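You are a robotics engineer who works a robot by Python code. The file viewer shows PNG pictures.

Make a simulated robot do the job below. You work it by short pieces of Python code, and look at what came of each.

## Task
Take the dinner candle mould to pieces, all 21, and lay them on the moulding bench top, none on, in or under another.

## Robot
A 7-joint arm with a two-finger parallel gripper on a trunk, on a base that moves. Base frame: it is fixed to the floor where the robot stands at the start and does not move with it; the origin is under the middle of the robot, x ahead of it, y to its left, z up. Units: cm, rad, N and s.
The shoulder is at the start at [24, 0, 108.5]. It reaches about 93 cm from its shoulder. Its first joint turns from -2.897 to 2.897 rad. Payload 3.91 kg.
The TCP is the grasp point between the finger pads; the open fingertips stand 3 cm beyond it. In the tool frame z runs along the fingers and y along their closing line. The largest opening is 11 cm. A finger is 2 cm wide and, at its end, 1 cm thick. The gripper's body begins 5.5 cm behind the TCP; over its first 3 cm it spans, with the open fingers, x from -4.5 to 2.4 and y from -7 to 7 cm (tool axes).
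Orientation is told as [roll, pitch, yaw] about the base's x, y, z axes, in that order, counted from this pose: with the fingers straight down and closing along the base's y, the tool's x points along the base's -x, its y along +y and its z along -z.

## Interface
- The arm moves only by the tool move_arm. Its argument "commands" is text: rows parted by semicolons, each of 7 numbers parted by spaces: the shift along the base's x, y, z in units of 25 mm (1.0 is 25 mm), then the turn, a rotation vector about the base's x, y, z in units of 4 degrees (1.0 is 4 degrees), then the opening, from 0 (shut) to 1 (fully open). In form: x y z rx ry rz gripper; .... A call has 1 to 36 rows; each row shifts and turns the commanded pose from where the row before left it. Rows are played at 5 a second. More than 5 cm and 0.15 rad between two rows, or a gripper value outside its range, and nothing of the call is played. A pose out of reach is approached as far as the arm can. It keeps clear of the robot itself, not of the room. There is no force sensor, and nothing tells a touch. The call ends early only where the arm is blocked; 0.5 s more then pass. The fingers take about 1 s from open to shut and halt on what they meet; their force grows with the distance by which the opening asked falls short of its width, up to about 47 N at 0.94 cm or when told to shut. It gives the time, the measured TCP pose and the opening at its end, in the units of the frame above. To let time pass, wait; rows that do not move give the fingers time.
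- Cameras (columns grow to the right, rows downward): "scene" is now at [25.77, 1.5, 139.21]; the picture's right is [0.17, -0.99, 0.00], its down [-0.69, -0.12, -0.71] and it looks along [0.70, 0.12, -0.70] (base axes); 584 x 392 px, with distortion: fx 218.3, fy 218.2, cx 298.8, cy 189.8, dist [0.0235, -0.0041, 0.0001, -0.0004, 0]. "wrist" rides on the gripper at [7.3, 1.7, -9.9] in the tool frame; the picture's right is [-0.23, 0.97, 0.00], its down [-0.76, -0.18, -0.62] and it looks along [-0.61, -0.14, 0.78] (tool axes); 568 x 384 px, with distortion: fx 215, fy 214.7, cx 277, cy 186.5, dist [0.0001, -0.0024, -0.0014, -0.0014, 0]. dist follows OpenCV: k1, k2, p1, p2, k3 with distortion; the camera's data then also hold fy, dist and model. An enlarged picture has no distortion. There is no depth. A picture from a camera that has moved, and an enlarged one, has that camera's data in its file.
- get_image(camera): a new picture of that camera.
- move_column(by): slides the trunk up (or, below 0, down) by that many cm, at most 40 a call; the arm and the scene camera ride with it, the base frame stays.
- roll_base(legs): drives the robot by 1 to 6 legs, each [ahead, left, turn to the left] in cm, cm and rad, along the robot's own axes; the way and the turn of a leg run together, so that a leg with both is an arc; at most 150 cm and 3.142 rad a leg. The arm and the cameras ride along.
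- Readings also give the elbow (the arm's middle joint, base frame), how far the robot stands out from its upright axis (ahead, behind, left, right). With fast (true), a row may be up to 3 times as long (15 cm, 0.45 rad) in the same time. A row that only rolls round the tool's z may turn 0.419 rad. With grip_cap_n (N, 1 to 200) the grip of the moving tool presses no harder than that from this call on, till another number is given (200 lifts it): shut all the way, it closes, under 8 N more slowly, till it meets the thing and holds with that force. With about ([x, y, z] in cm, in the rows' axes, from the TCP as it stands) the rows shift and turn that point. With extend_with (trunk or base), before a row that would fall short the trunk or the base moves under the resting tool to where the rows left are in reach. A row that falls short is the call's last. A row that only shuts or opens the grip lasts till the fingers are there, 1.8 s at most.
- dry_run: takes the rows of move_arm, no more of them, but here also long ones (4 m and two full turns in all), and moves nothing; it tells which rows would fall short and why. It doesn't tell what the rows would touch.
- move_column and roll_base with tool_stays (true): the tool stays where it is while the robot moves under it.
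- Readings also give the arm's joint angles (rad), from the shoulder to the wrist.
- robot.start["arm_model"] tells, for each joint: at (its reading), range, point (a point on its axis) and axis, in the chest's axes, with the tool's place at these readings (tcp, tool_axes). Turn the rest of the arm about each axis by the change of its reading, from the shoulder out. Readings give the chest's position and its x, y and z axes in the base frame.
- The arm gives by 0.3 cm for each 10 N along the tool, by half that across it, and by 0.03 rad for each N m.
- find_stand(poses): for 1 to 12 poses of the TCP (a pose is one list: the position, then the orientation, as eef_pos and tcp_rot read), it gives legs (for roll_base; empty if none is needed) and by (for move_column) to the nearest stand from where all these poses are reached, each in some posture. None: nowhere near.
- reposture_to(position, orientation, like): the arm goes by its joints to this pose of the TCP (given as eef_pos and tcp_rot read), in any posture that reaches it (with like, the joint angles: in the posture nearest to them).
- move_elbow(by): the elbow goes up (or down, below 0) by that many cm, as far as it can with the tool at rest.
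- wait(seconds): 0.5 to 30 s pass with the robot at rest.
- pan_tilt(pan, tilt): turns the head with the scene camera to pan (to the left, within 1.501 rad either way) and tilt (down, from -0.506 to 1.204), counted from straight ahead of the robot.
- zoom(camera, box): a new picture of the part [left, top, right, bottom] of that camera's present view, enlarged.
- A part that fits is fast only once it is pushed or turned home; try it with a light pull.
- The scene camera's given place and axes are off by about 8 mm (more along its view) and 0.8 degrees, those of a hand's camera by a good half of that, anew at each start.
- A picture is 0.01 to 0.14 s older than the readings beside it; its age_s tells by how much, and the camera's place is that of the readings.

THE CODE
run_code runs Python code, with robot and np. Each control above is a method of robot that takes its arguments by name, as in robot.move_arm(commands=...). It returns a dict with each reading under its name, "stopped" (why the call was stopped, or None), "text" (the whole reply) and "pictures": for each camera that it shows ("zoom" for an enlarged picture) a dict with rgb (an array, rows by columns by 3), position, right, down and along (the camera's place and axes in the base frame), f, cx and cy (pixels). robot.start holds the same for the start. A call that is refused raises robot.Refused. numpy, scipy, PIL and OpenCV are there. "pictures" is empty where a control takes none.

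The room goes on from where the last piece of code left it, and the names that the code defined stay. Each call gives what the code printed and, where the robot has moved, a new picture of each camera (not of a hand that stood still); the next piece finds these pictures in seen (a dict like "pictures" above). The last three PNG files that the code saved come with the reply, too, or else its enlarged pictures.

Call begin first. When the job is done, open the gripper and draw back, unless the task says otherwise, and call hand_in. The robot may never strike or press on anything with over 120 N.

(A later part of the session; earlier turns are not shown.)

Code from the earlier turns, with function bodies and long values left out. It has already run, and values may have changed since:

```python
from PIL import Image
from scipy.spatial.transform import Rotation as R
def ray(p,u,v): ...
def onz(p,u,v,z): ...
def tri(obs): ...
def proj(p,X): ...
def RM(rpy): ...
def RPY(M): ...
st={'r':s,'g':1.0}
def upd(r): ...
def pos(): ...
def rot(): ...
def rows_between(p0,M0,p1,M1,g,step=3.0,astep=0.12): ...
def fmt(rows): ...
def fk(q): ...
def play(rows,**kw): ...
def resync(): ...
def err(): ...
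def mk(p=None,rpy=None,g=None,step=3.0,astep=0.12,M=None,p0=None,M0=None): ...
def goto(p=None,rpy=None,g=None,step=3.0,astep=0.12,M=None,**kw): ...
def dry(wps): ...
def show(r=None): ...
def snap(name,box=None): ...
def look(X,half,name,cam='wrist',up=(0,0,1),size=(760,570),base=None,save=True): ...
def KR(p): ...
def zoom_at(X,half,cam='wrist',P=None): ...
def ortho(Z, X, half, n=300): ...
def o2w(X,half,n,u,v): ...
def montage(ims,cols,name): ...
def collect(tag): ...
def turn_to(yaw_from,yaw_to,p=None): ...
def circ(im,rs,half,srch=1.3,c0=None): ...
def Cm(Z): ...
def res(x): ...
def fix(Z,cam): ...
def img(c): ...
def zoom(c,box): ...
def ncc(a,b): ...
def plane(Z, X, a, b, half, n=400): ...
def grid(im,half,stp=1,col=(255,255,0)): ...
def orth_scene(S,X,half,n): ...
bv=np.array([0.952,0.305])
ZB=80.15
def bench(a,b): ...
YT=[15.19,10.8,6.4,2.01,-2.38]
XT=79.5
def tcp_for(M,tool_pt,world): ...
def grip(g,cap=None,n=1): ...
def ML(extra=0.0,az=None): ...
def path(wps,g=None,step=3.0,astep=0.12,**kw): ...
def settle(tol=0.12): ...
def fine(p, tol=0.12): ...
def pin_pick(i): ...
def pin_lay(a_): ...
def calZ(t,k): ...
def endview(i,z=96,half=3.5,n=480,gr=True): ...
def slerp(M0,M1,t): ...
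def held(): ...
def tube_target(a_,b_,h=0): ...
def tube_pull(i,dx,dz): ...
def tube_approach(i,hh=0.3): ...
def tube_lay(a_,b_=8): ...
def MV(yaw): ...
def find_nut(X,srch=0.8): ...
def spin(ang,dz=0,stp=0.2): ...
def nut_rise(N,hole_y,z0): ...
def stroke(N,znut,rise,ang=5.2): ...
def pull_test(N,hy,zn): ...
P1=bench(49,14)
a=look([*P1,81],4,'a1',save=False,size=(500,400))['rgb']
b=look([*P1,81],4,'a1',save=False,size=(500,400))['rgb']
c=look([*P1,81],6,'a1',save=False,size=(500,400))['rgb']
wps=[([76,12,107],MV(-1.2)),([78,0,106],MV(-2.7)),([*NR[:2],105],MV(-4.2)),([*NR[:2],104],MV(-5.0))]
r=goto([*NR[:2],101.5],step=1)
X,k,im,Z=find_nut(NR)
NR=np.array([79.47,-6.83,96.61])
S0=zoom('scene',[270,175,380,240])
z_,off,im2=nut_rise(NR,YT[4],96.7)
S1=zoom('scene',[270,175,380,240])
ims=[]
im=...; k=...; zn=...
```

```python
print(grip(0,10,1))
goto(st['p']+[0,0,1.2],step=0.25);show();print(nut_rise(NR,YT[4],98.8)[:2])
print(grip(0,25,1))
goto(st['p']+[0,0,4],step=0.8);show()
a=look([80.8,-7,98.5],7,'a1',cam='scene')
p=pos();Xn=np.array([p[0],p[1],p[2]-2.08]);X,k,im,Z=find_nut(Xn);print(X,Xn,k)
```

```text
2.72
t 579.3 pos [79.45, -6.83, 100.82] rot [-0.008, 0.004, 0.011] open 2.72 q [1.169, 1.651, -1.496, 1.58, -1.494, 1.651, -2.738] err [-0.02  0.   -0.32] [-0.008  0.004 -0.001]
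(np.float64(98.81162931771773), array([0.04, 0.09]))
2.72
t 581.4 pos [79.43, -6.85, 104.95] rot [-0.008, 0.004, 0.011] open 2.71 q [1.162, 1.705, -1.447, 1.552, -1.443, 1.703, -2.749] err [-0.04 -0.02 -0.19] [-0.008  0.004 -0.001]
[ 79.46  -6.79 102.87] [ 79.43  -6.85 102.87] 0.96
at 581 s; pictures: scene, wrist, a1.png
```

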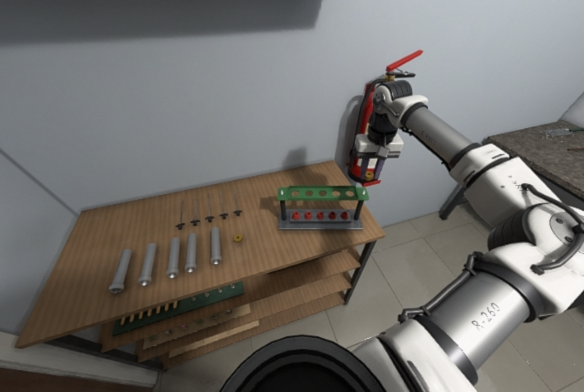

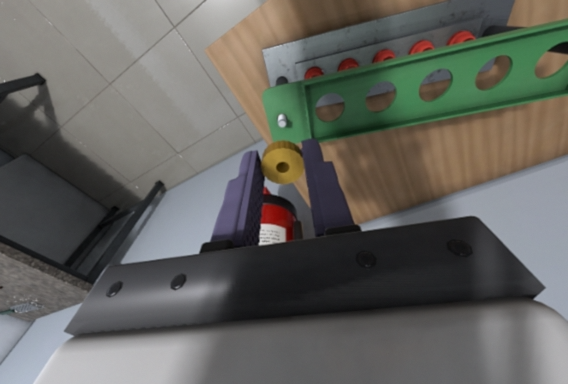

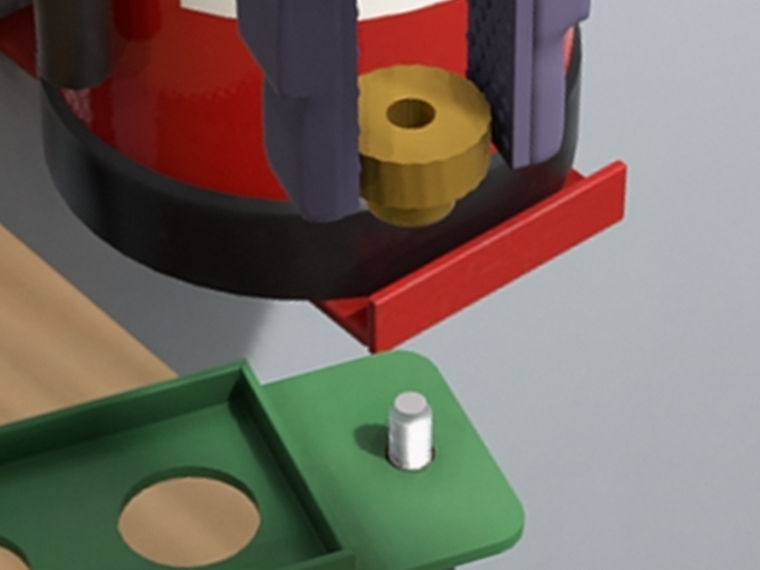

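```python
def setdown(P,zt,M,g_open,via=104,tag=81):
    wps=[([*P,via],M),([*P,zt+2.5],M)]
    d=dry(wps+[([*P,zt],M)]);assert 'every' in d,d
    path(wps,step=2.2);show();print(st['r']['elbow'])
    st['p']=st['p']+0.6*(pos()-st['p'])
    goto([*P,zt+0.5],step=0.6);st['p']=st['p']+0.5*(pos()-st['p'])
    goto([*P,zt],step=0.15);show()
    if pos()[2]>zt+0.1: goto([*P,zt-0.15],step=0.15);show()
    a=look([*P,tag],4,'a1',save=False,size=(400,320))['rgb']
    grip(g_open,n=3)
    b=look([*P,tag],4,'a1',save=False,size=(400,320))['rgb']
    path([(st['p']+[0,0,3],None,1),([*P,via+2],None)])
    c=look([*P,tag],8,'a1',save=False,size=(400,320))['rgb']
    return [a,b,c]
montage(setdown(bench(49,8),83.95,MV(0.3),0.34),3,'m')
r=goto([XT,6.4,106],M=MV(-np.pi/2),g=0.68);show();print(r['elbow'])
look([XT,6.4,95],10,'a2')
```

```text
t 587.4 pos [65.33, 33.12, 86.23] rot [-0.001, 0.006, 0.302] open 2.71 q [0.546, 1.567, -1.803, 2.066, -1.681, 1.374, -1.911] err [-0.14  0.23 -0.22] [-0.003  0.005  0.002]
[60.41, -1.77, 114.18]
t 589.5 pos [65.48, 32.89, 83.86] rot [-0.001, 0.006, 0.302] open 2.71 q [0.539, 1.541, -1.845, 2.046, -1.723, 1.346, -1.916] err [ 0.01  0.   -0.09] [-0.003  0.005  0.002]
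t 596.9 pos [79.39, 6.38, 105.79] rot [-0.008, 0.004, -1.574] open 7.51 q [1.009, 1.892, -1.557, 1.674, -1.243, 1.557, -0.904] err [-0.11 -0.02 -0.21] [ 0.004  0.008 -0.003]
[49.18, -13.1, 126.0]
at 597 s; pictures: scene, wrist, m.png, a2.png
```

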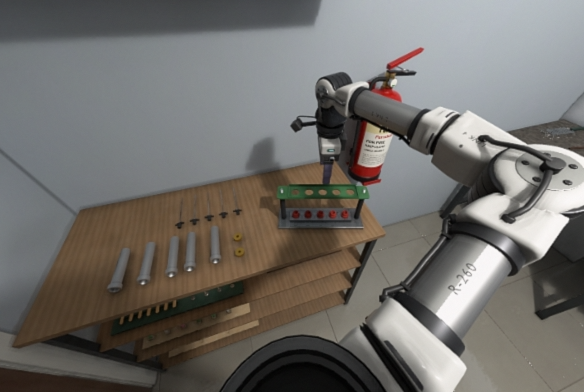

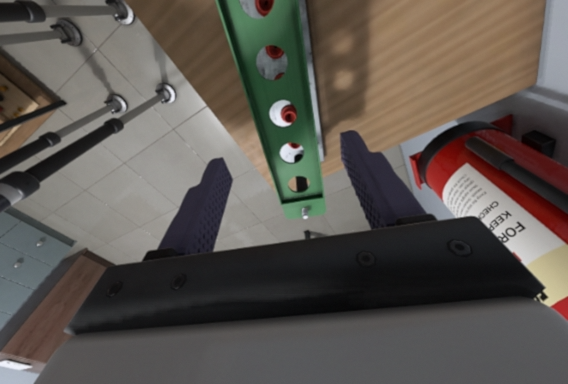

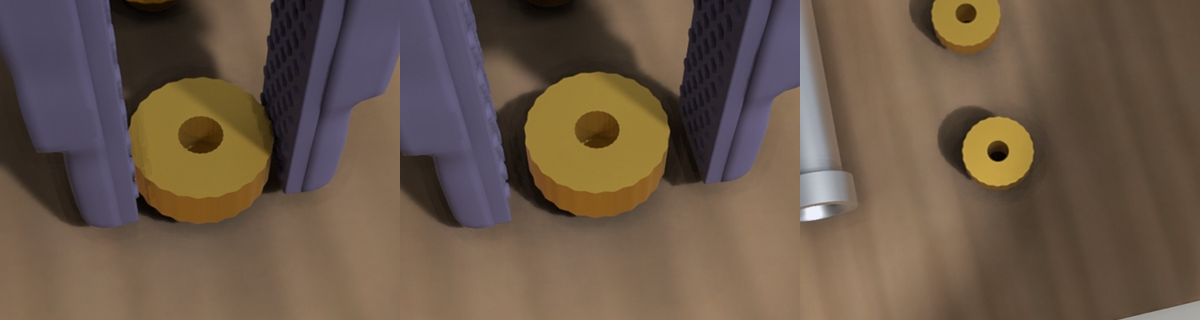

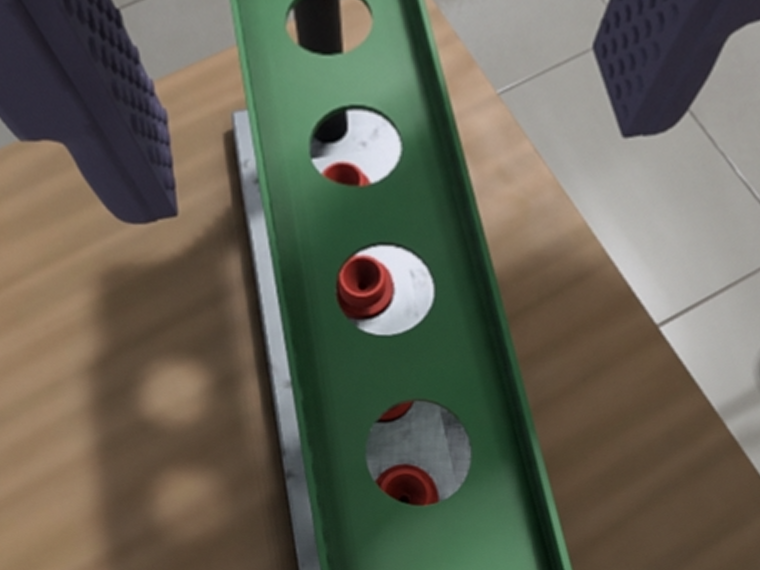

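```python
st['M']=R.from_rotvec([0.002,0.004,-0.002]).as_matrix()@st['M']
st['p']=st['p']+0.5*(pos()-st['p'])
goto([XT,6.4,99.5],M=MV(-np.pi/2),step=1.5);st['p']=st['p']+0.5*(pos()-st['p'])
goto([XT,6.4,97.55],step=0.5);show()
a=look([XT,6.4,95],6,'a2',save=False,size=(584,390))['rgb']
print(grip(0,30,2));show()
goto(st['p']+[0,0,0.7],step=0.2);show()
S1=zoom('scene',[270,165,380,240])
montage([a,S1['rgb']],2,'m')
```

```text
t 599.3 pos [79.69, 6.21, 97.59] rot [-0.002, 0.003, -1.57] open 7.51 q [1.005, 1.792, -1.67, 1.726, -1.363, 1.44, -0.874] err [ 0.19 -0.19  0.04] [0.003 0.002 0.001]
5.61
t 600.9 pos [79.68, 6.23, 97.6] rot [-0.002, 0.003, -1.57] open 5.61 q [1.004, 1.792, -1.67, 1.724, -1.363, 1.44, -0.874] err [ 0.18 -0.17  0.05] [0.003 0.002 0.001]
t 602.0 pos [79.64, 6.29, 98.11] rot [-0.002, 0.001, -1.57] open 5.61 q [1.004, 1.798, -1.663, 1.721, -1.356, 1.447, -0.876] err [ 0.14 -0.11 -0.14] [0.001 0.002 0.001]
at 602 s; pictures: scene, wrist, m.png
```

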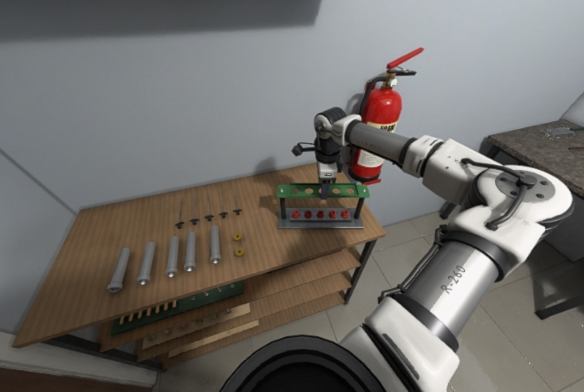

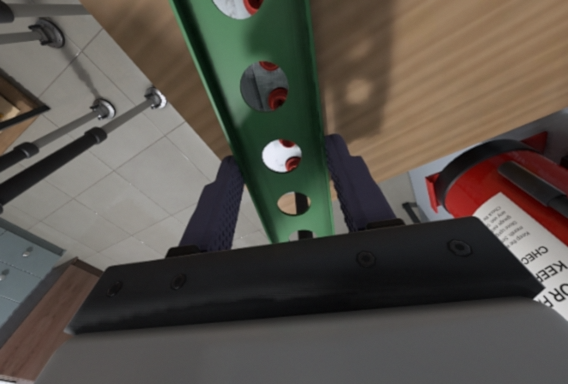

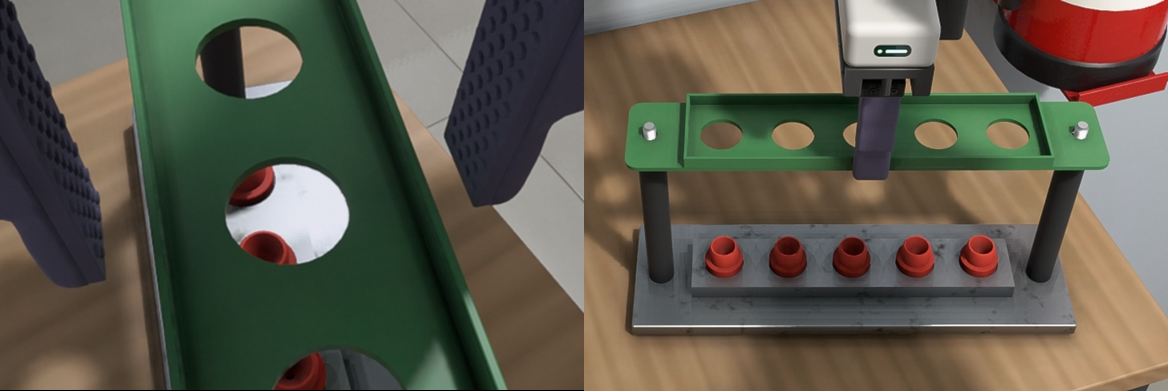

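```python
goto(st['p']+[-0.08,0,2.3],step=0.3);goto(st['p']+[0,0,4],step=1);show()
S1=zoom('scene',[270,155,380,240])
look([80.8,19.6,94],4,'a1',cam='scene')
Image.fromarray(S1['rgb']).save('m.png')
PT=np.array([92.5,12])
print(dry([([*PT,104],MV(-np.pi/2)),([*PT,83.3],MV(-np.pi/2))]))
```

```text
t 605.2 pos [79.33, 6.3, 104.51] rot [-0.002, 0.003, -1.57] open 5.61 q [1.016, 1.876, -1.571, 1.693, -1.265, 1.532, -0.899] err [-0.09 -0.1  -0.04] [0.003 0.002 0.001]
every row is in reach
at 605 s; pictures: scene, wrist, a1.png, m.png
```

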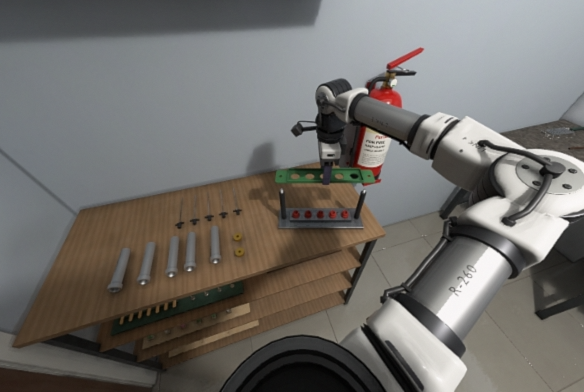

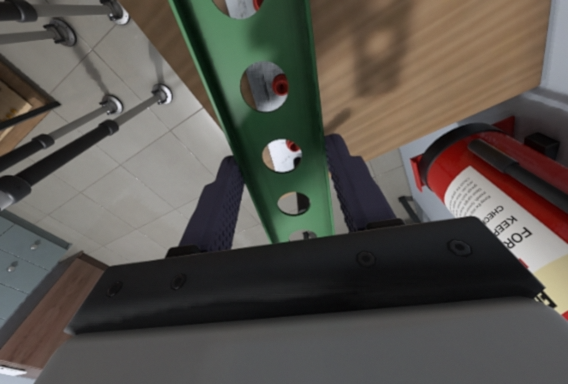

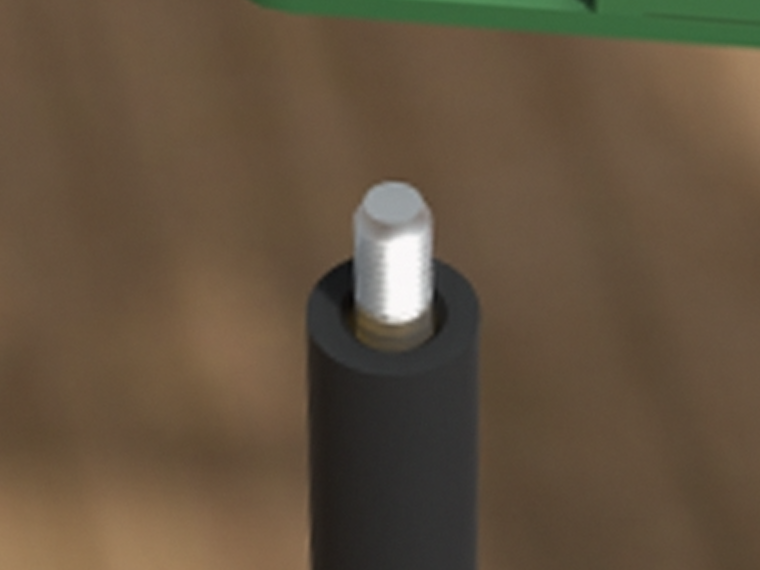

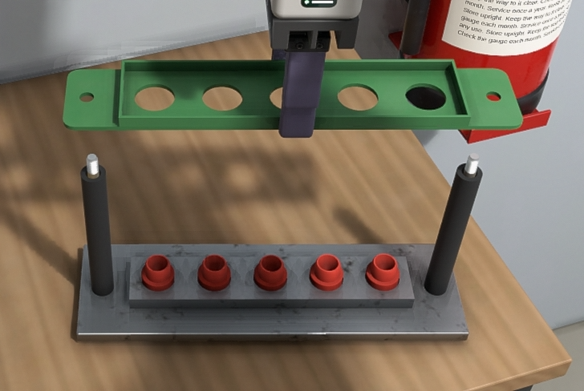

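```python
def clearance():
    e=np.array(st['r']['elbow']);w=pos()-20.5*rot()[:,2];out=[]
    for s_ in ([XT,19.58,96],[XT,-6.8,96]):
        t=np.clip((np.array(s_)-e)@(w-e)/((w-e)@(w-e)),0,1);out.append(round(float(np.linalg.norm(e+t*(w-e)-s_)),1))
    return 'elbow',e,'forearm axis to stud tops',out
path([([*PT,104],None,2),([*PT,89],None,2)]);show();print(clearance())
S1=zoom('scene',[240,130,400,240]);Image.fromarray(S1['rgb']).save('m.png')
```

```text
t 608.8 pos [92.8, 12.05, 88.88] rot [-0.002, 0.001, -1.57] open 5.61 q [0.571, 1.609, -1.784, 1.11, -1.436, 1.398, -1.047] err [ 0.3   0.05 -0.12] [0.001 0.002 0.001]
('elbow', array([ 60.26,  -2.84, 114.93]), 'forearm axis to stud tops', [19.2, 20.0])
at 609 s; pictures: scene, wrist, m.png
```

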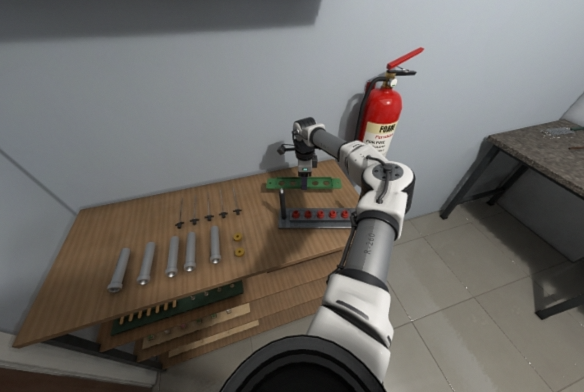

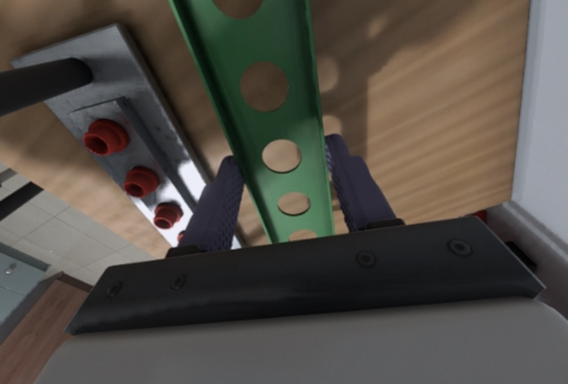

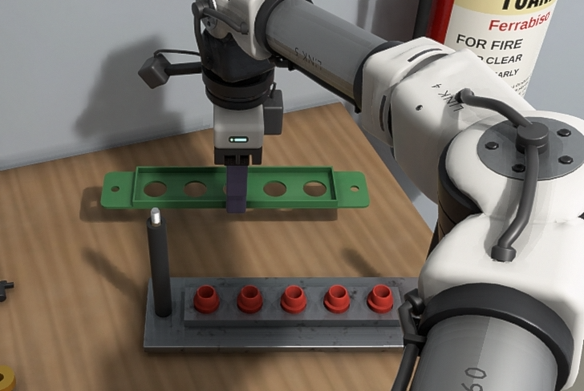

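```python
st['p']=st['p']+0.5*(pos()-st['p'])
goto([*PT,84.0],step=1);st['p']=st['p']+0.5*(pos()-st['p']);show()
goto([*PT,83.3],step=0.15);show()
goto([*PT,83.15],step=0.15);show();print(clearance())
a=look([*PT,81],6,'a2',save=False,size=(500,390))['rgb']
grip(0.64,n=3)
b=look([*PT,81],6,'a2',save=False,size=(500,390))['rgb']
path([(st['p']+[0,0,3],None,1),([*PT,108],None)]);show()
montage([a,b],2,'m')
```

```text
t 610.3 pos [92.59, 11.94, 84.01] rot [-0.002, 0.001, -1.57] open 5.61 q [0.56, 1.541, -1.822, 1.086, -1.475, 1.333, -1.054] err [ 0.05 -0.03  0.01] [0.001 0.002 0.001]
t 611.6 pos [92.47, 11.98, 83.21] rot [-0.002, 0.003, -1.57] open 5.61 q [0.559, 1.531, -1.829, 1.08, -1.48, 1.323, -1.056] err [-0.03 -0.02 -0.09] [0.003 0.002 0.001]
t 612.2 pos [92.47, 12.03, 83.21] rot [-0.002, 0.003, -1.57] open 5.61 q [0.555, 1.531, -1.829, 1.077, -1.48, 1.325, -1.054] err [-0.03  0.03  0.06] [0.003 0.002 0.001]
('elbow', array([ 60.43,  -2.18, 111.95]), 'forearm axis to stud tops', [15.5, 16.9])
t 615.9 pos [92.49, 11.89, 108.14] rot [-0.002, 0.003, -1.572] open 7.07 q [0.564, 1.855, -1.634, 1.042, -1.29, 1.66, -1.087] err [-0.01 -0.11  0.14] [ 0.003  0.002 -0.001]
at 616 s; pictures: scene, wrist, m.png
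```

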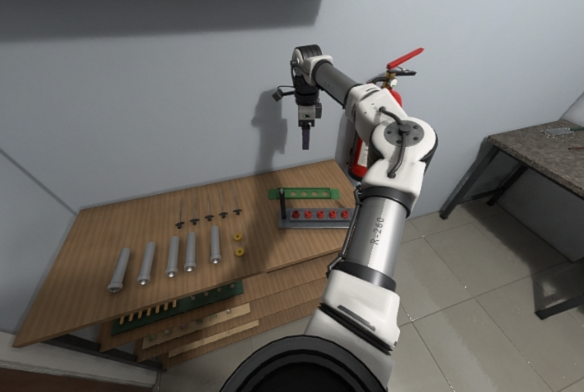

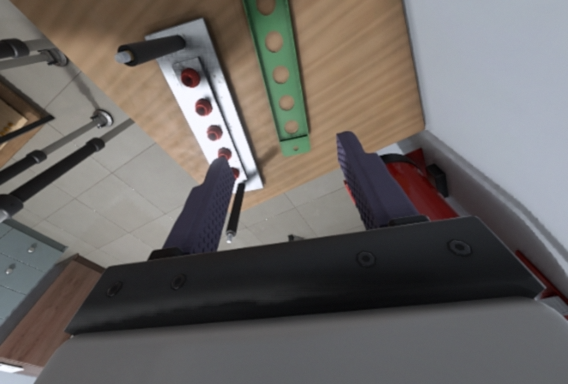

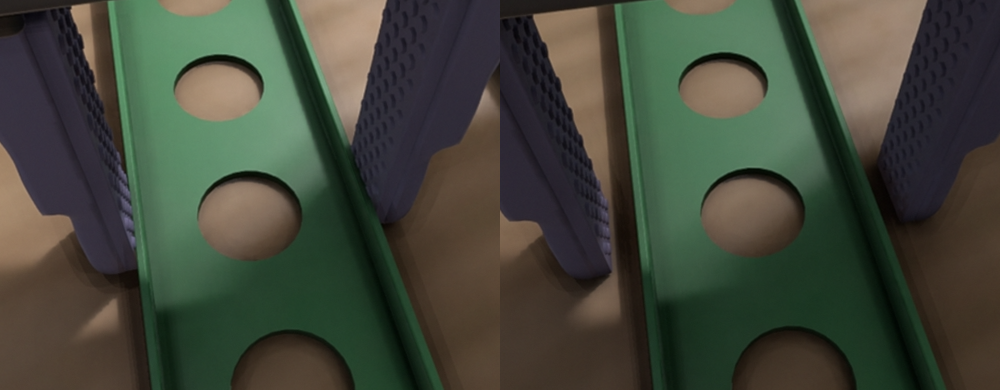

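```python
TG=np.radians(55);MG2=RM([0,-TG,np.pi/2]);Ms=ML(np.radians(10)+0.005)
YS=[19.56,-6.83]
pg=tcp_for(MG2,[1,0,3],[XT+0.05,YS[1]-0.4,91.9])
wps=[([82,0,112],MV(-3.0)),([79.5,-9,108],MG2),(pg+[0,0,6],MG2,1.5)]
print(dry([w[:2] for w in wps]+[(pg,MG2),(pg+[0,0,19],MG2)]))
path(wps,g=0.33);show();print(clearance())
st['p']=st['p']+0.5*(pos()-st['p'])
goto(pg+[0,0,4.5],step=0.8);show()
v=look([XT,YS[1],95],5,'e',save=False);Image.fromarray(grid(plane(v['Z'],[XT,YS[1],95],[1,0,0],[0,0,-1],3.5,700),3.5,0.5)).save('m.png')
```

```text
every row is in reach
t 623.1 pos [79.52, -9.04, 100.39] rot [-0.005, -0.96, 1.578] open 3.64 q [1.204, 1.606, -1.696, 1.103, -0.532, 1.604, 1.426] err [-0.03  0.07 -0.05] [ 0.    -0.003  0.003]
('elbow', array([ 44.12, -18.47, 115.42]), 'forearm axis to stud tops', [47.6, 24.8])
t 624.0 pos [79.51, -9.24, 98.81] rot [-0.008, -0.958, 1.58] open 3.64 q [1.201, 1.583, -1.709, 1.098, -0.545, 1.593, 1.408] err [-0.04 -0.13 -0.13] [-0.002 -0.005  0.003]
at 624 s; pictures: scene, wrist, m.png
```

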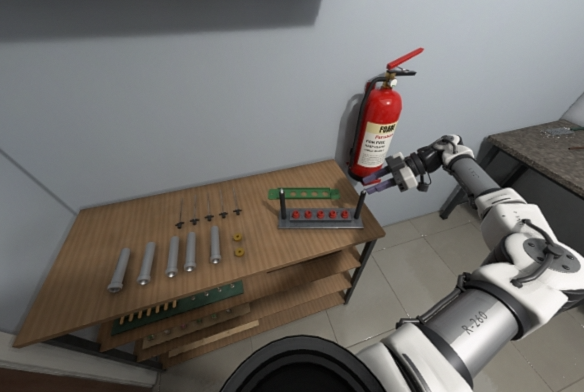

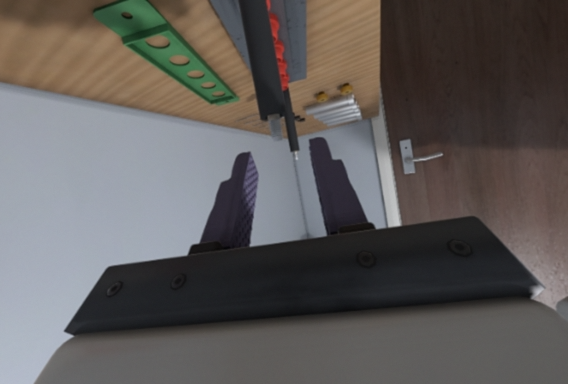

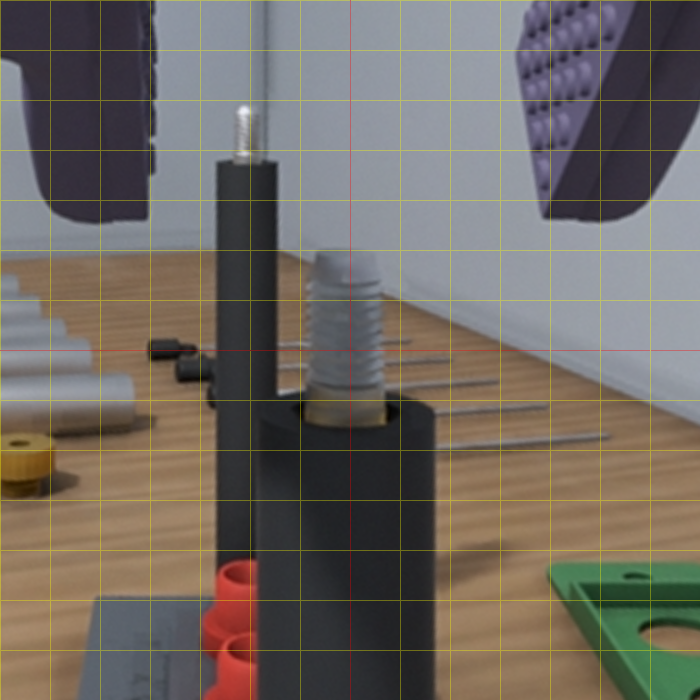

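```python
goto(st['p']+[0,0.08,-4.4],step=0.7);show()
print(grip(0,20,2));show()
goto(st['p']+[0,0,2],step=0.3);show()
look([XT+1.3,YS[1]+2,89],12,'a2',cam='scene')
```

```text
t 625.7 pos [79.43, -9.11, 94.5] rot [-0.005, -0.96, 1.581] open 3.64 q [1.189, 1.567, -1.784, 1.084, -0.524, 1.555, 1.346] err [-0.12 -0.08 -0.04] [ 0.    -0.003  0.006]
1.7
t 627.5 pos [79.46, -9.11, 94.49] rot [-0.009, -0.959, 1.58] open 1.7 q [1.189, 1.567, -1.784, 1.084, -0.524, 1.555, 1.346] err [-0.09 -0.08 -0.05] [-0.001 -0.005  0.002]
t 629.4 pos [79.35, -9.16, 96.41] rot [-0.009, -0.959, 1.582] open 1.7 q [1.194, 1.593, -1.766, 1.093, -0.51, 1.569, 1.368] err [-0.2  -0.13 -0.13] [-0.001 -0.005  0.004]
at 629 s; pictures: scene, wrist, a2.png
```

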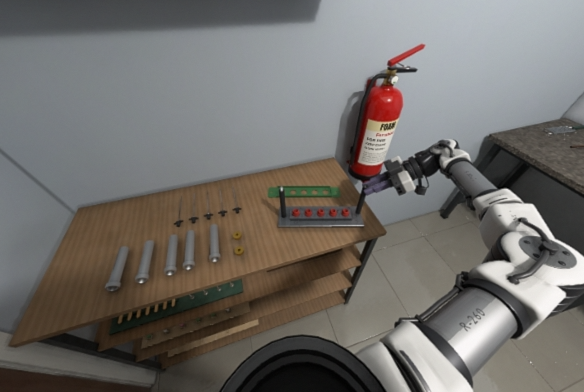

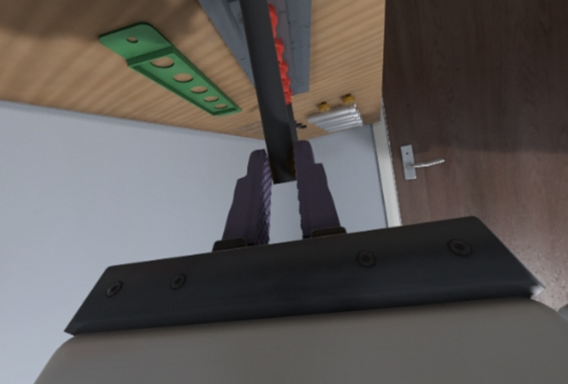

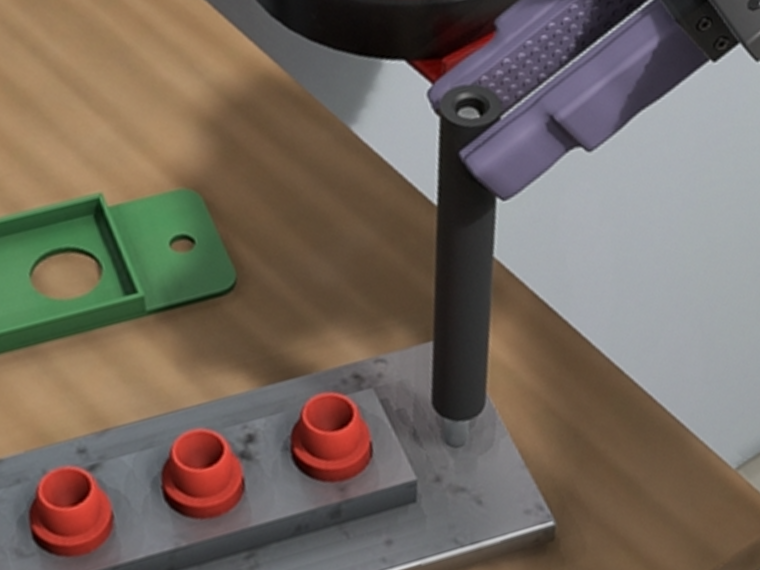

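```python
for k in range(4):
    e=pos()-np.array([79.46,-9.11,0])
    goto(st['p']+[-0.4*e[0],-0.4*e[1],4],step=0.6);show()
look([XT+1.3,YS[1]+5,96],18,'a2',cam='scene')
```

```text
t 631.2 pos [79.41, -9.02, 100.57] rot [-0.016, -0.955, 1.584] open 1.7 q [1.208, 1.634, -1.738, 1.119, -0.49, 1.58, 1.403] err [-0.18 -0.01  0.03] [-0.005 -0.009  0.   ]
t 633.0 pos [79.52, -9.25, 104.4] rot [-0.009, -0.963, 1.582] open 1.7 q [1.204, 1.681, -1.703, 1.101, -0.457, 1.627, 1.443] err [-0.09 -0.2  -0.14] [ 0.003 -0.005  0.004]
t 634.9 pos [79.51, -9.18, 108.38] rot [-0.006, -0.959, 1.578] open 1.7 q [1.201, 1.731, -1.67, 1.091, -0.428, 1.662, 1.485] err [-0.08 -0.19 -0.16] [-0.001 -0.003  0.002]
t 636.7 pos [79.64, -9.15, 112.35] rot [-0.006, -0.959, 1.58] open 1.7 q [1.189, 1.778, -1.637, 1.058, -0.398, 1.707, 1.525] err [ 0.07 -0.18 -0.19] [-0.001 -0.003  0.004]
at 637 s; pictures: scene, wrist, a2.png
```

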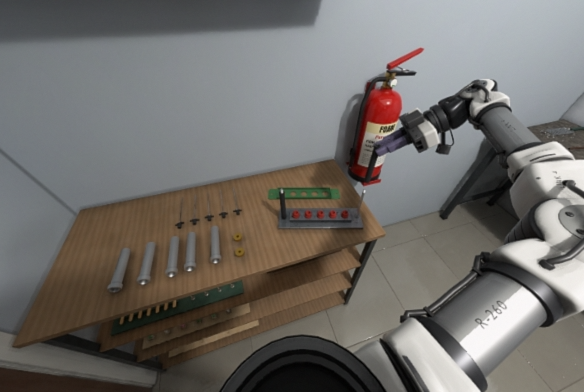

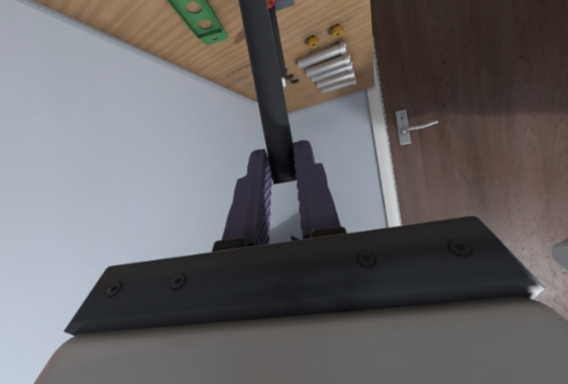

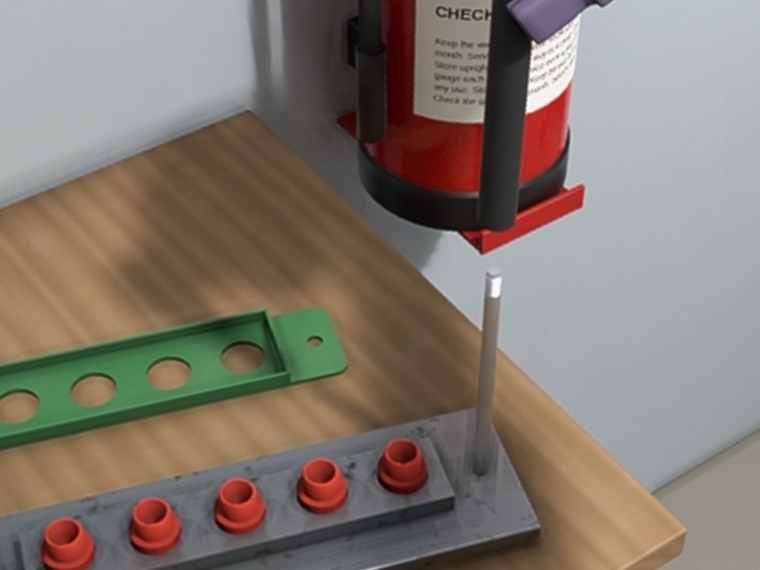

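```python
grip(0,35,1)
def sleeve_over(a_,pre):
    pl=tcp_for(Ms,[-1,0,3],[*bench(a_,27),80.05+0.15])
    wps=pre+[([pl[0]-1,pl[1]-8,108],Ms),(pl+[0,0,10],Ms),(pl+[0,0,3],Ms,1.5)]
    d=dry([w[:2] for w in wps]+[(pl,Ms)]);assert 'every' in d,d
    path(wps,step=2.5,astep=0.1);show();print(clearance())
    st['p']=st['p']+0.5*(pos()-st['p'])
    return pl
pl=sleeve_over(82.5,[(st['p']+[0,0,4],MG2),([77,10,118],MG2)])
look([*bench(82.5,30),ZB+2],10,'a2',up=[*bv,0]);look([*bench(80,22),ZB+3],16,'a3',cam='scene')
```

```text
t 647.2 pos [72.41, 70.09, 86.11] rot [0.003, 0.613, -2.83] open 1.69 q [-0.44, 1.585, -1.922, 1.199, -2.075, 1.157, 1.543] err [-0.09 -0.21 -0.13] [-0.    -0.008 -0.   ]
('elbow', array([ 59.34,  32.01, 113.96]), 'forearm axis to stud tops', [29.7, 47.3])
at 647 s; pictures: scene, wrist, a2.png, a3.png
```

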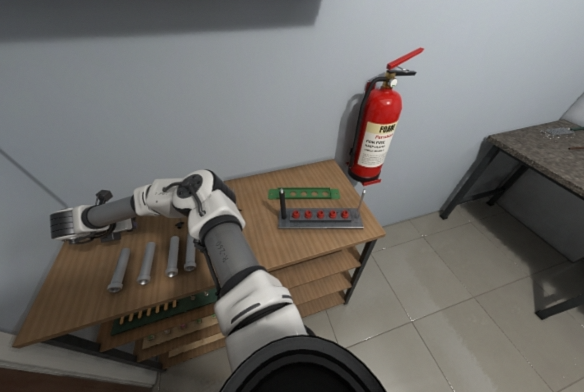

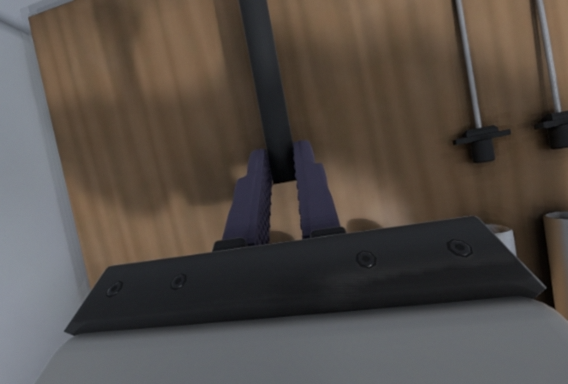

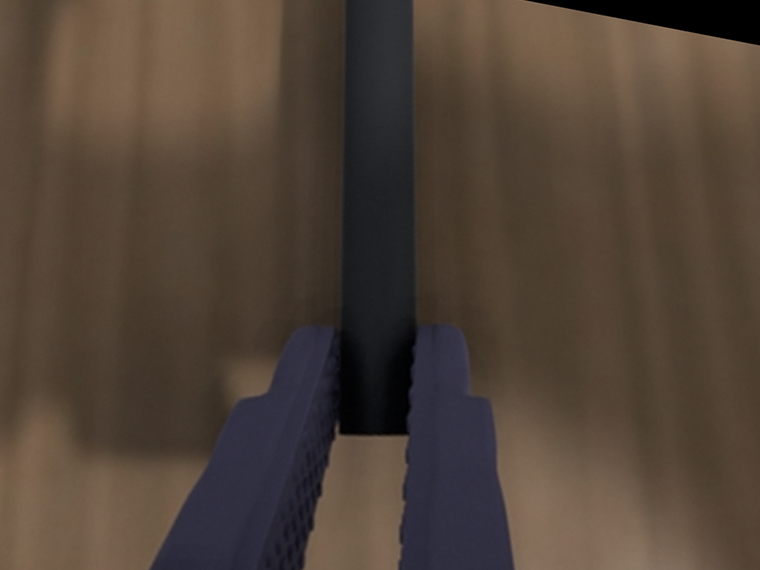

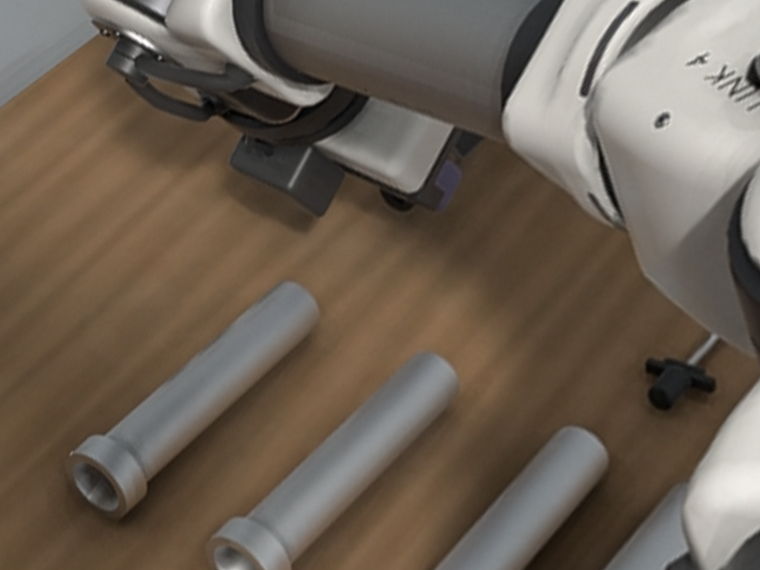

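```python
def sleeve_down(pl):
    goto(pl+[0,0,0.7],step=0.7);st['p']=st['p']+0.5*(pos()-st['p'])
    goto(pl,step=0.15);show()
    if pos()[2]>pl[2]+0.05: goto(pl-[0,0,0.15],step=0.15);show()
    h=[held()]
    grip(0.2,n=3);upd(robot.wait(seconds=1.5));h.append(held())
    grip(0.32,n=2);upd(robot.wait(seconds=1.5));h.append(held())
    upd(robot.wait(seconds=2));h.append(held())
    return h
montage(sleeve_down(pl),4,'m')
```

```text
t 649.6 pos [72.32, 70.25, 83.31] rot [0.003, 0.613, -2.828] open 1.69 q [-0.459, 1.539, -1.943, 1.162, -2.107, 1.127, 1.557] err [-0.18 -0.05  0.07] [-0.    -0.008  0.002]
t 650.1 pos [72.37, 70.4, 83.11] rot [0.004, 0.618, -2.83] open 1.69 q [-0.464, 1.536, -1.946, 1.157, -2.114, 1.126, 1.562] err [-0.13  0.1   0.02] [ 0.001 -0.013 -0.001]
at 657 s; pictures: scene, wrist, m.png
```

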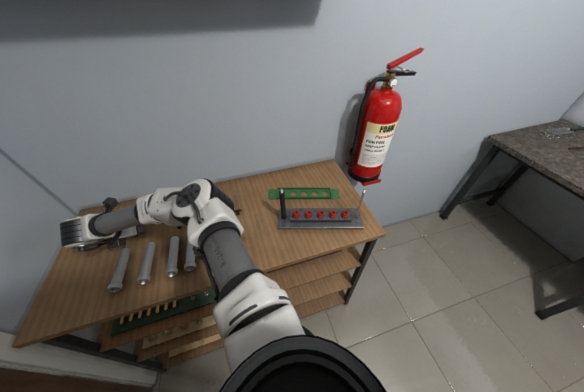

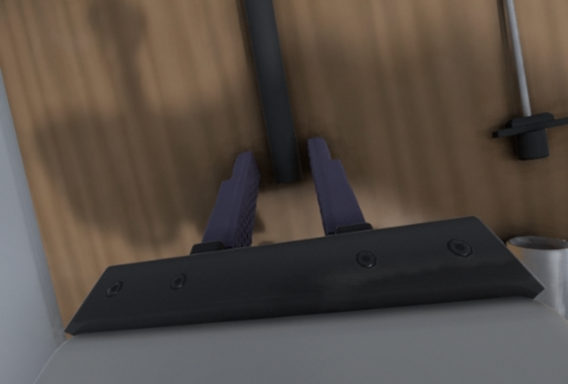

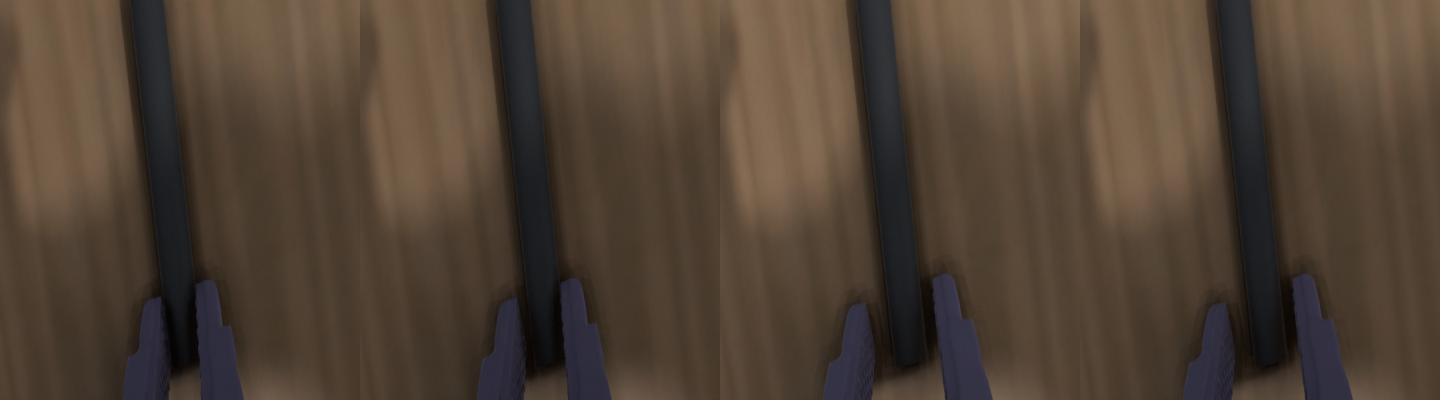

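```python
path([(st['p']+[0,0,3],None,0.8),(st['p']+[0,0,14],None)])
a=look([*bench(78,30),ZB+1],16,'a1',up=[*bv,0])
pg=tcp_for(MG2,[1,0,3],[XT+0.08,YS[0]-0.4,91.9])
wps=[([st['p'][0],st['p'][1]-8,110],Ms),([77,14,116],MG2),(pg+[0,0,12],MG2),(pg+[0,0,6],MG2,1.5)]
d=dry([w[:2] for w in wps]+[(pg,MG2),(pg+[0,0,19],MG2)]);assert 'every' in d,d
path(wps,g=0.33);show();print(clearance())
st['p']=st['p']+0.5*(pos()-st['p'])
goto(pg+[0,0,4.5],step=0.8);show();print(clearance())
v=look([XT,YS[0],95],5,'e',save=False);Image.fromarray(grid(plane(v['Z'],[XT,YS[0],95],[1,0,0],[0,0,-1],3.5,700),3.5,0.5)).save('m.png')
look([XT,3,98],22,'a2',cam='scene')
```

```text
t 666.3 pos [79.51, 17.29, 100.53] rot [-0.01, -0.956, 1.582] open 3.58 q [1.059, 1.236, -1.311, 1.689, -1.079, 1.325, 2.122] err [-0.07  0.01  0.09] [-0.004 -0.006  0.003]
('elbow', array([ 47.84, -14.59, 103.3 ]), 'forearm axis to stud tops', [25.1, 16.4])
t 667.1 pos [79.64, 17.27, 99.01] rot [-0.011, -0.956, 1.583] open 3.58 q [1.059, 1.218, -1.33, 1.677, -1.094, 1.318, 2.1] err [ 0.06 -0.01  0.07] [-0.004 -0.006  0.003]
('elbow', array([ 47.75, -14.04, 102.46]), 'forearm axis to stud tops', [24.1, 15.2])
at 667 s; pictures: scene, wrist, a1.png, m.png, a2.png
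```

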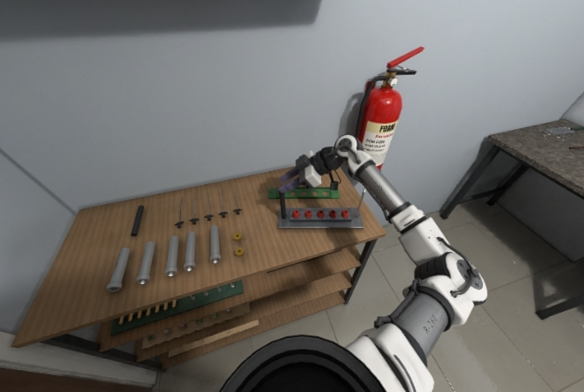

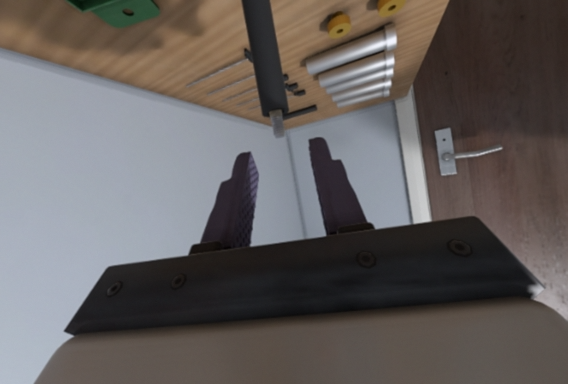

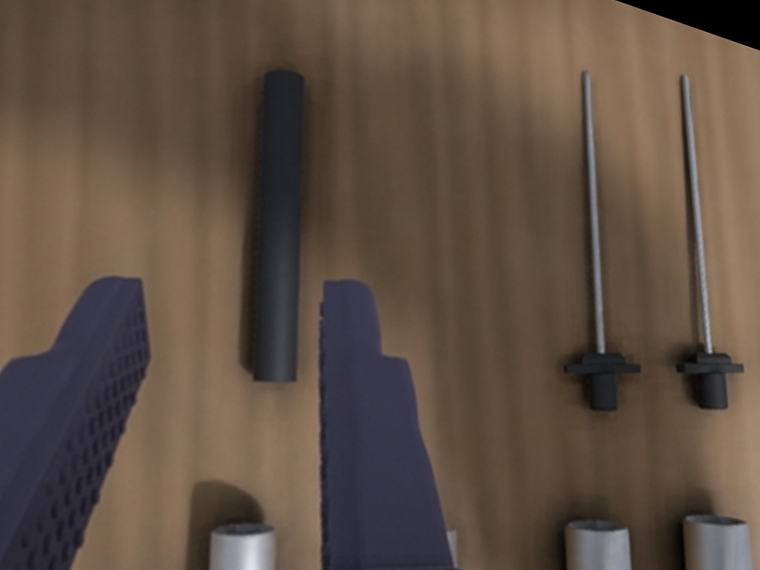

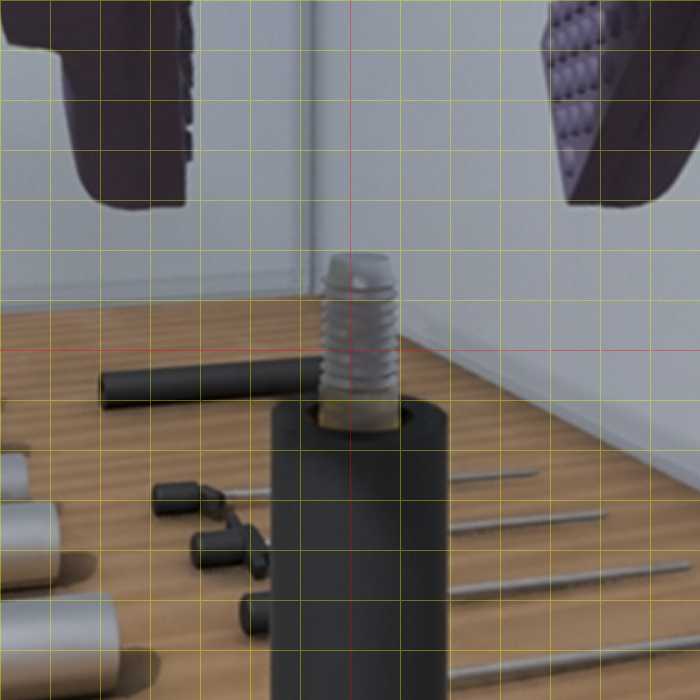

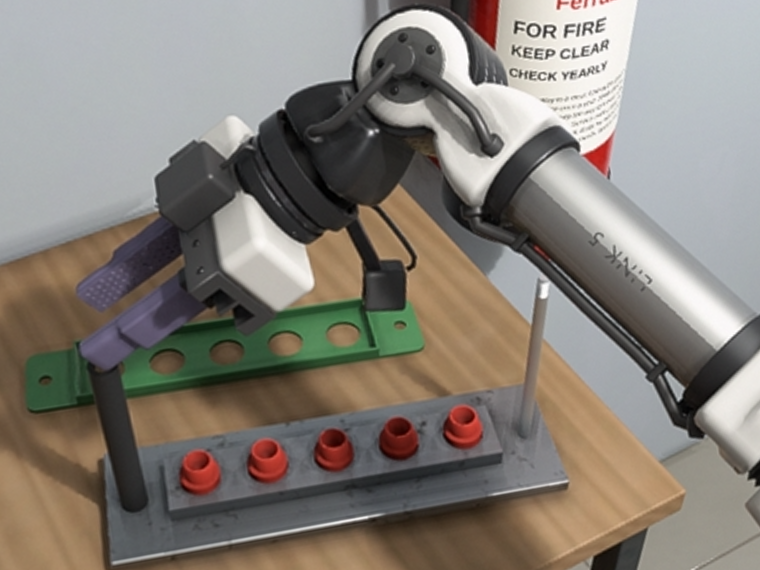

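```python
goto(st['p']+[-0.15,0,-4.5],step=0.7);show();print(clearance())
o=grip(0,20,2);show();assert 1.5<o<1.9
p_=pos()
goto(st['p']+[0,0,2],step=0.3);show()
for k in range(4):
    e=pos()-p_
    goto(st['p']+[-0.4*e[0],-0.4*e[1],4],step=0.6);show()
look([XT+1.3,YS[0]-5,96],20,'a2',cam='scene')
```

```text
t 669.0 pos [79.54, 17.46, 94.47] rot [-0.011, -0.957, 1.581] open 3.58 q [1.073, 1.141, -1.377, 1.662, -1.155, 1.306, 2.044] err [0.11 0.18 0.03] [-0.003 -0.006  0.001]
('elbow', array([ 46.74, -13.71, 100.41]), 'forearm axis to stud tops', [21.5, 11.9])
t 670.7 pos [79.54, 17.46, 94.47] rot [-0.011, -0.957, 1.581] open 1.7 q [1.073, 1.141, -1.377, 1.662, -1.155, 1.306, 2.044] err [0.11 0.18 0.03] [-0.003 -0.006  0.001]
t 672.4 pos [79.42, 17.4, 96.5] rot [-0.012, -0.953, 1.582] open 1.7 q [1.072, 1.171, -1.354, 1.681, -1.136, 1.311, 2.075] err [-0.01  0.12  0.06] [-0.007 -0.007  0.001]
t 674.1 pos [79.57, 17.4, 100.41] rot [-0.01, -0.955, 1.585] open 1.7 q [1.054, 1.229, -1.307, 1.682, -1.089, 1.33, 2.121] err [ 0.09  0.1  -0.03] [-0.005 -0.006  0.006]
t 675.8 pos [79.53, 17.3, 104.42] rot [-0.01, -0.957, 1.583] open 1.7 q [1.04, 1.288, -1.258, 1.684, -1.04, 1.347, 2.168] err [ 0.06 -0.02 -0.02] [-0.003 -0.006  0.004]
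t 677.5 pos [79.58, 17.29, 108.52] rot [-0.01, -0.955, 1.583] open 1.7 q [1.018, 1.337, -1.197, 1.672, -1.007, 1.379, 2.217] err [ 0.11 -0.1   0.08] [-0.005 -0.006  0.004]
t 679.3 pos [79.5, 17.42, 112.46] rot [-0.01, -0.957, 1.583] open 1.7 q [1.002, 1.4, -1.15, 1.655, -0.958, 1.4, 2.257] err [ 0.05 -0.04  0.02] [-0.003 -0.006  0.004]
at 679 s; pictures: scene, wrist, a2.png
```

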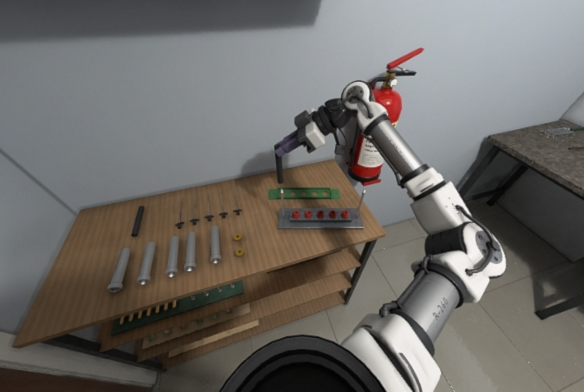

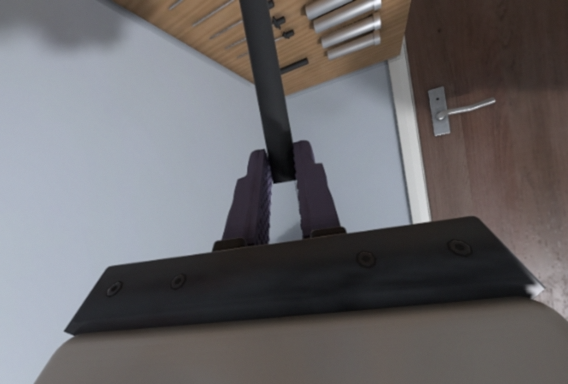

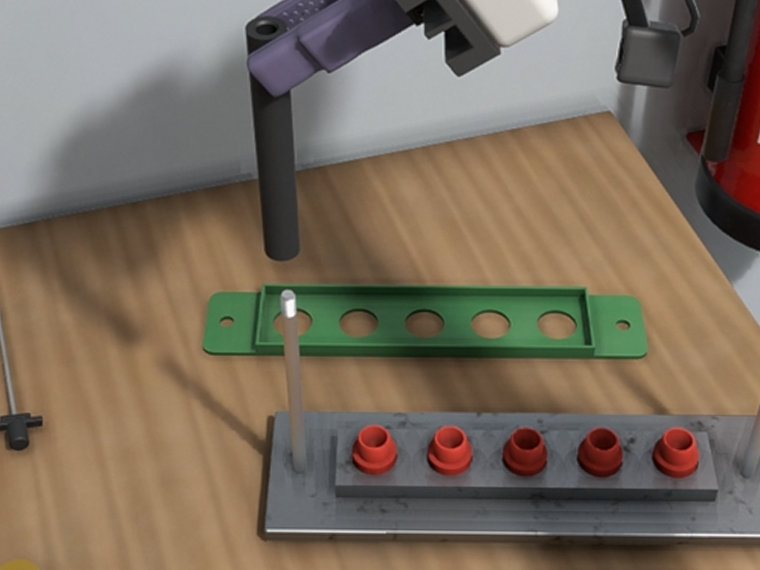

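```python
grip(0,35,1)
pl=sleeve_over(75.5,[(st['p']+[0,0,4],MG2)])
h=sleeve_down(pl)
path([(st['p']+[0,0,3],None,0.8),(st['p']+[0,0,14],None)])
h.append(look([*bench(76,30),ZB+1],14,'a1',up=[*bv,0],save=False,size=(360,400))['rgb'])
montage(h,5,'m')
wps=[([st['p'][0],st['p'][1]-8,108],Ms),([76,25,110],MV(-2.2)),([XT,6.4,108],MV(-np.pi/2))]
d=dry(wps);assert 'every' in d,d
path(wps,g=0.35);show();print(clearance())
```

```text
t 688.2 pos [74.99, 63.71, 86.11] rot [0.0, 0.605, -2.827] open 1.7 q [-0.236, 1.573, -1.878, 1.4, -2.155, 1.178, 1.538] err [ 0.36  0.07 -0.13] [-0.     0.001  0.005]
('elbow', array([ 62.37,  25.47, 113.51]), 'forearm axis to stud tops', [25.2, 40.5])
t 690.7 pos [74.59, 63.58, 83.13] rot [-0.001, 0.607, -2.828] open 1.7 q [-0.246, 1.529, -1.906, 1.386, -2.203, 1.154, 1.569] err [-0.04 -0.06 -0.11] [ 0.001 -0.001  0.004]
t 704.9 pos [79.37, 6.35, 107.82] rot [-0.005, 0.0, -1.566] open 3.87 q [0.99, 1.765, -1.384, 1.655, -1.356, 1.74, -0.874] err [-0.13 -0.05 -0.18] [-0.     0.005  0.005]
('elbow', array([ 50.33, -13.72, 121.9 ]), 'forearm axis to stud tops', [34.9, 32.3])
at 705 s; pictures: scene, wrist, m.png
```

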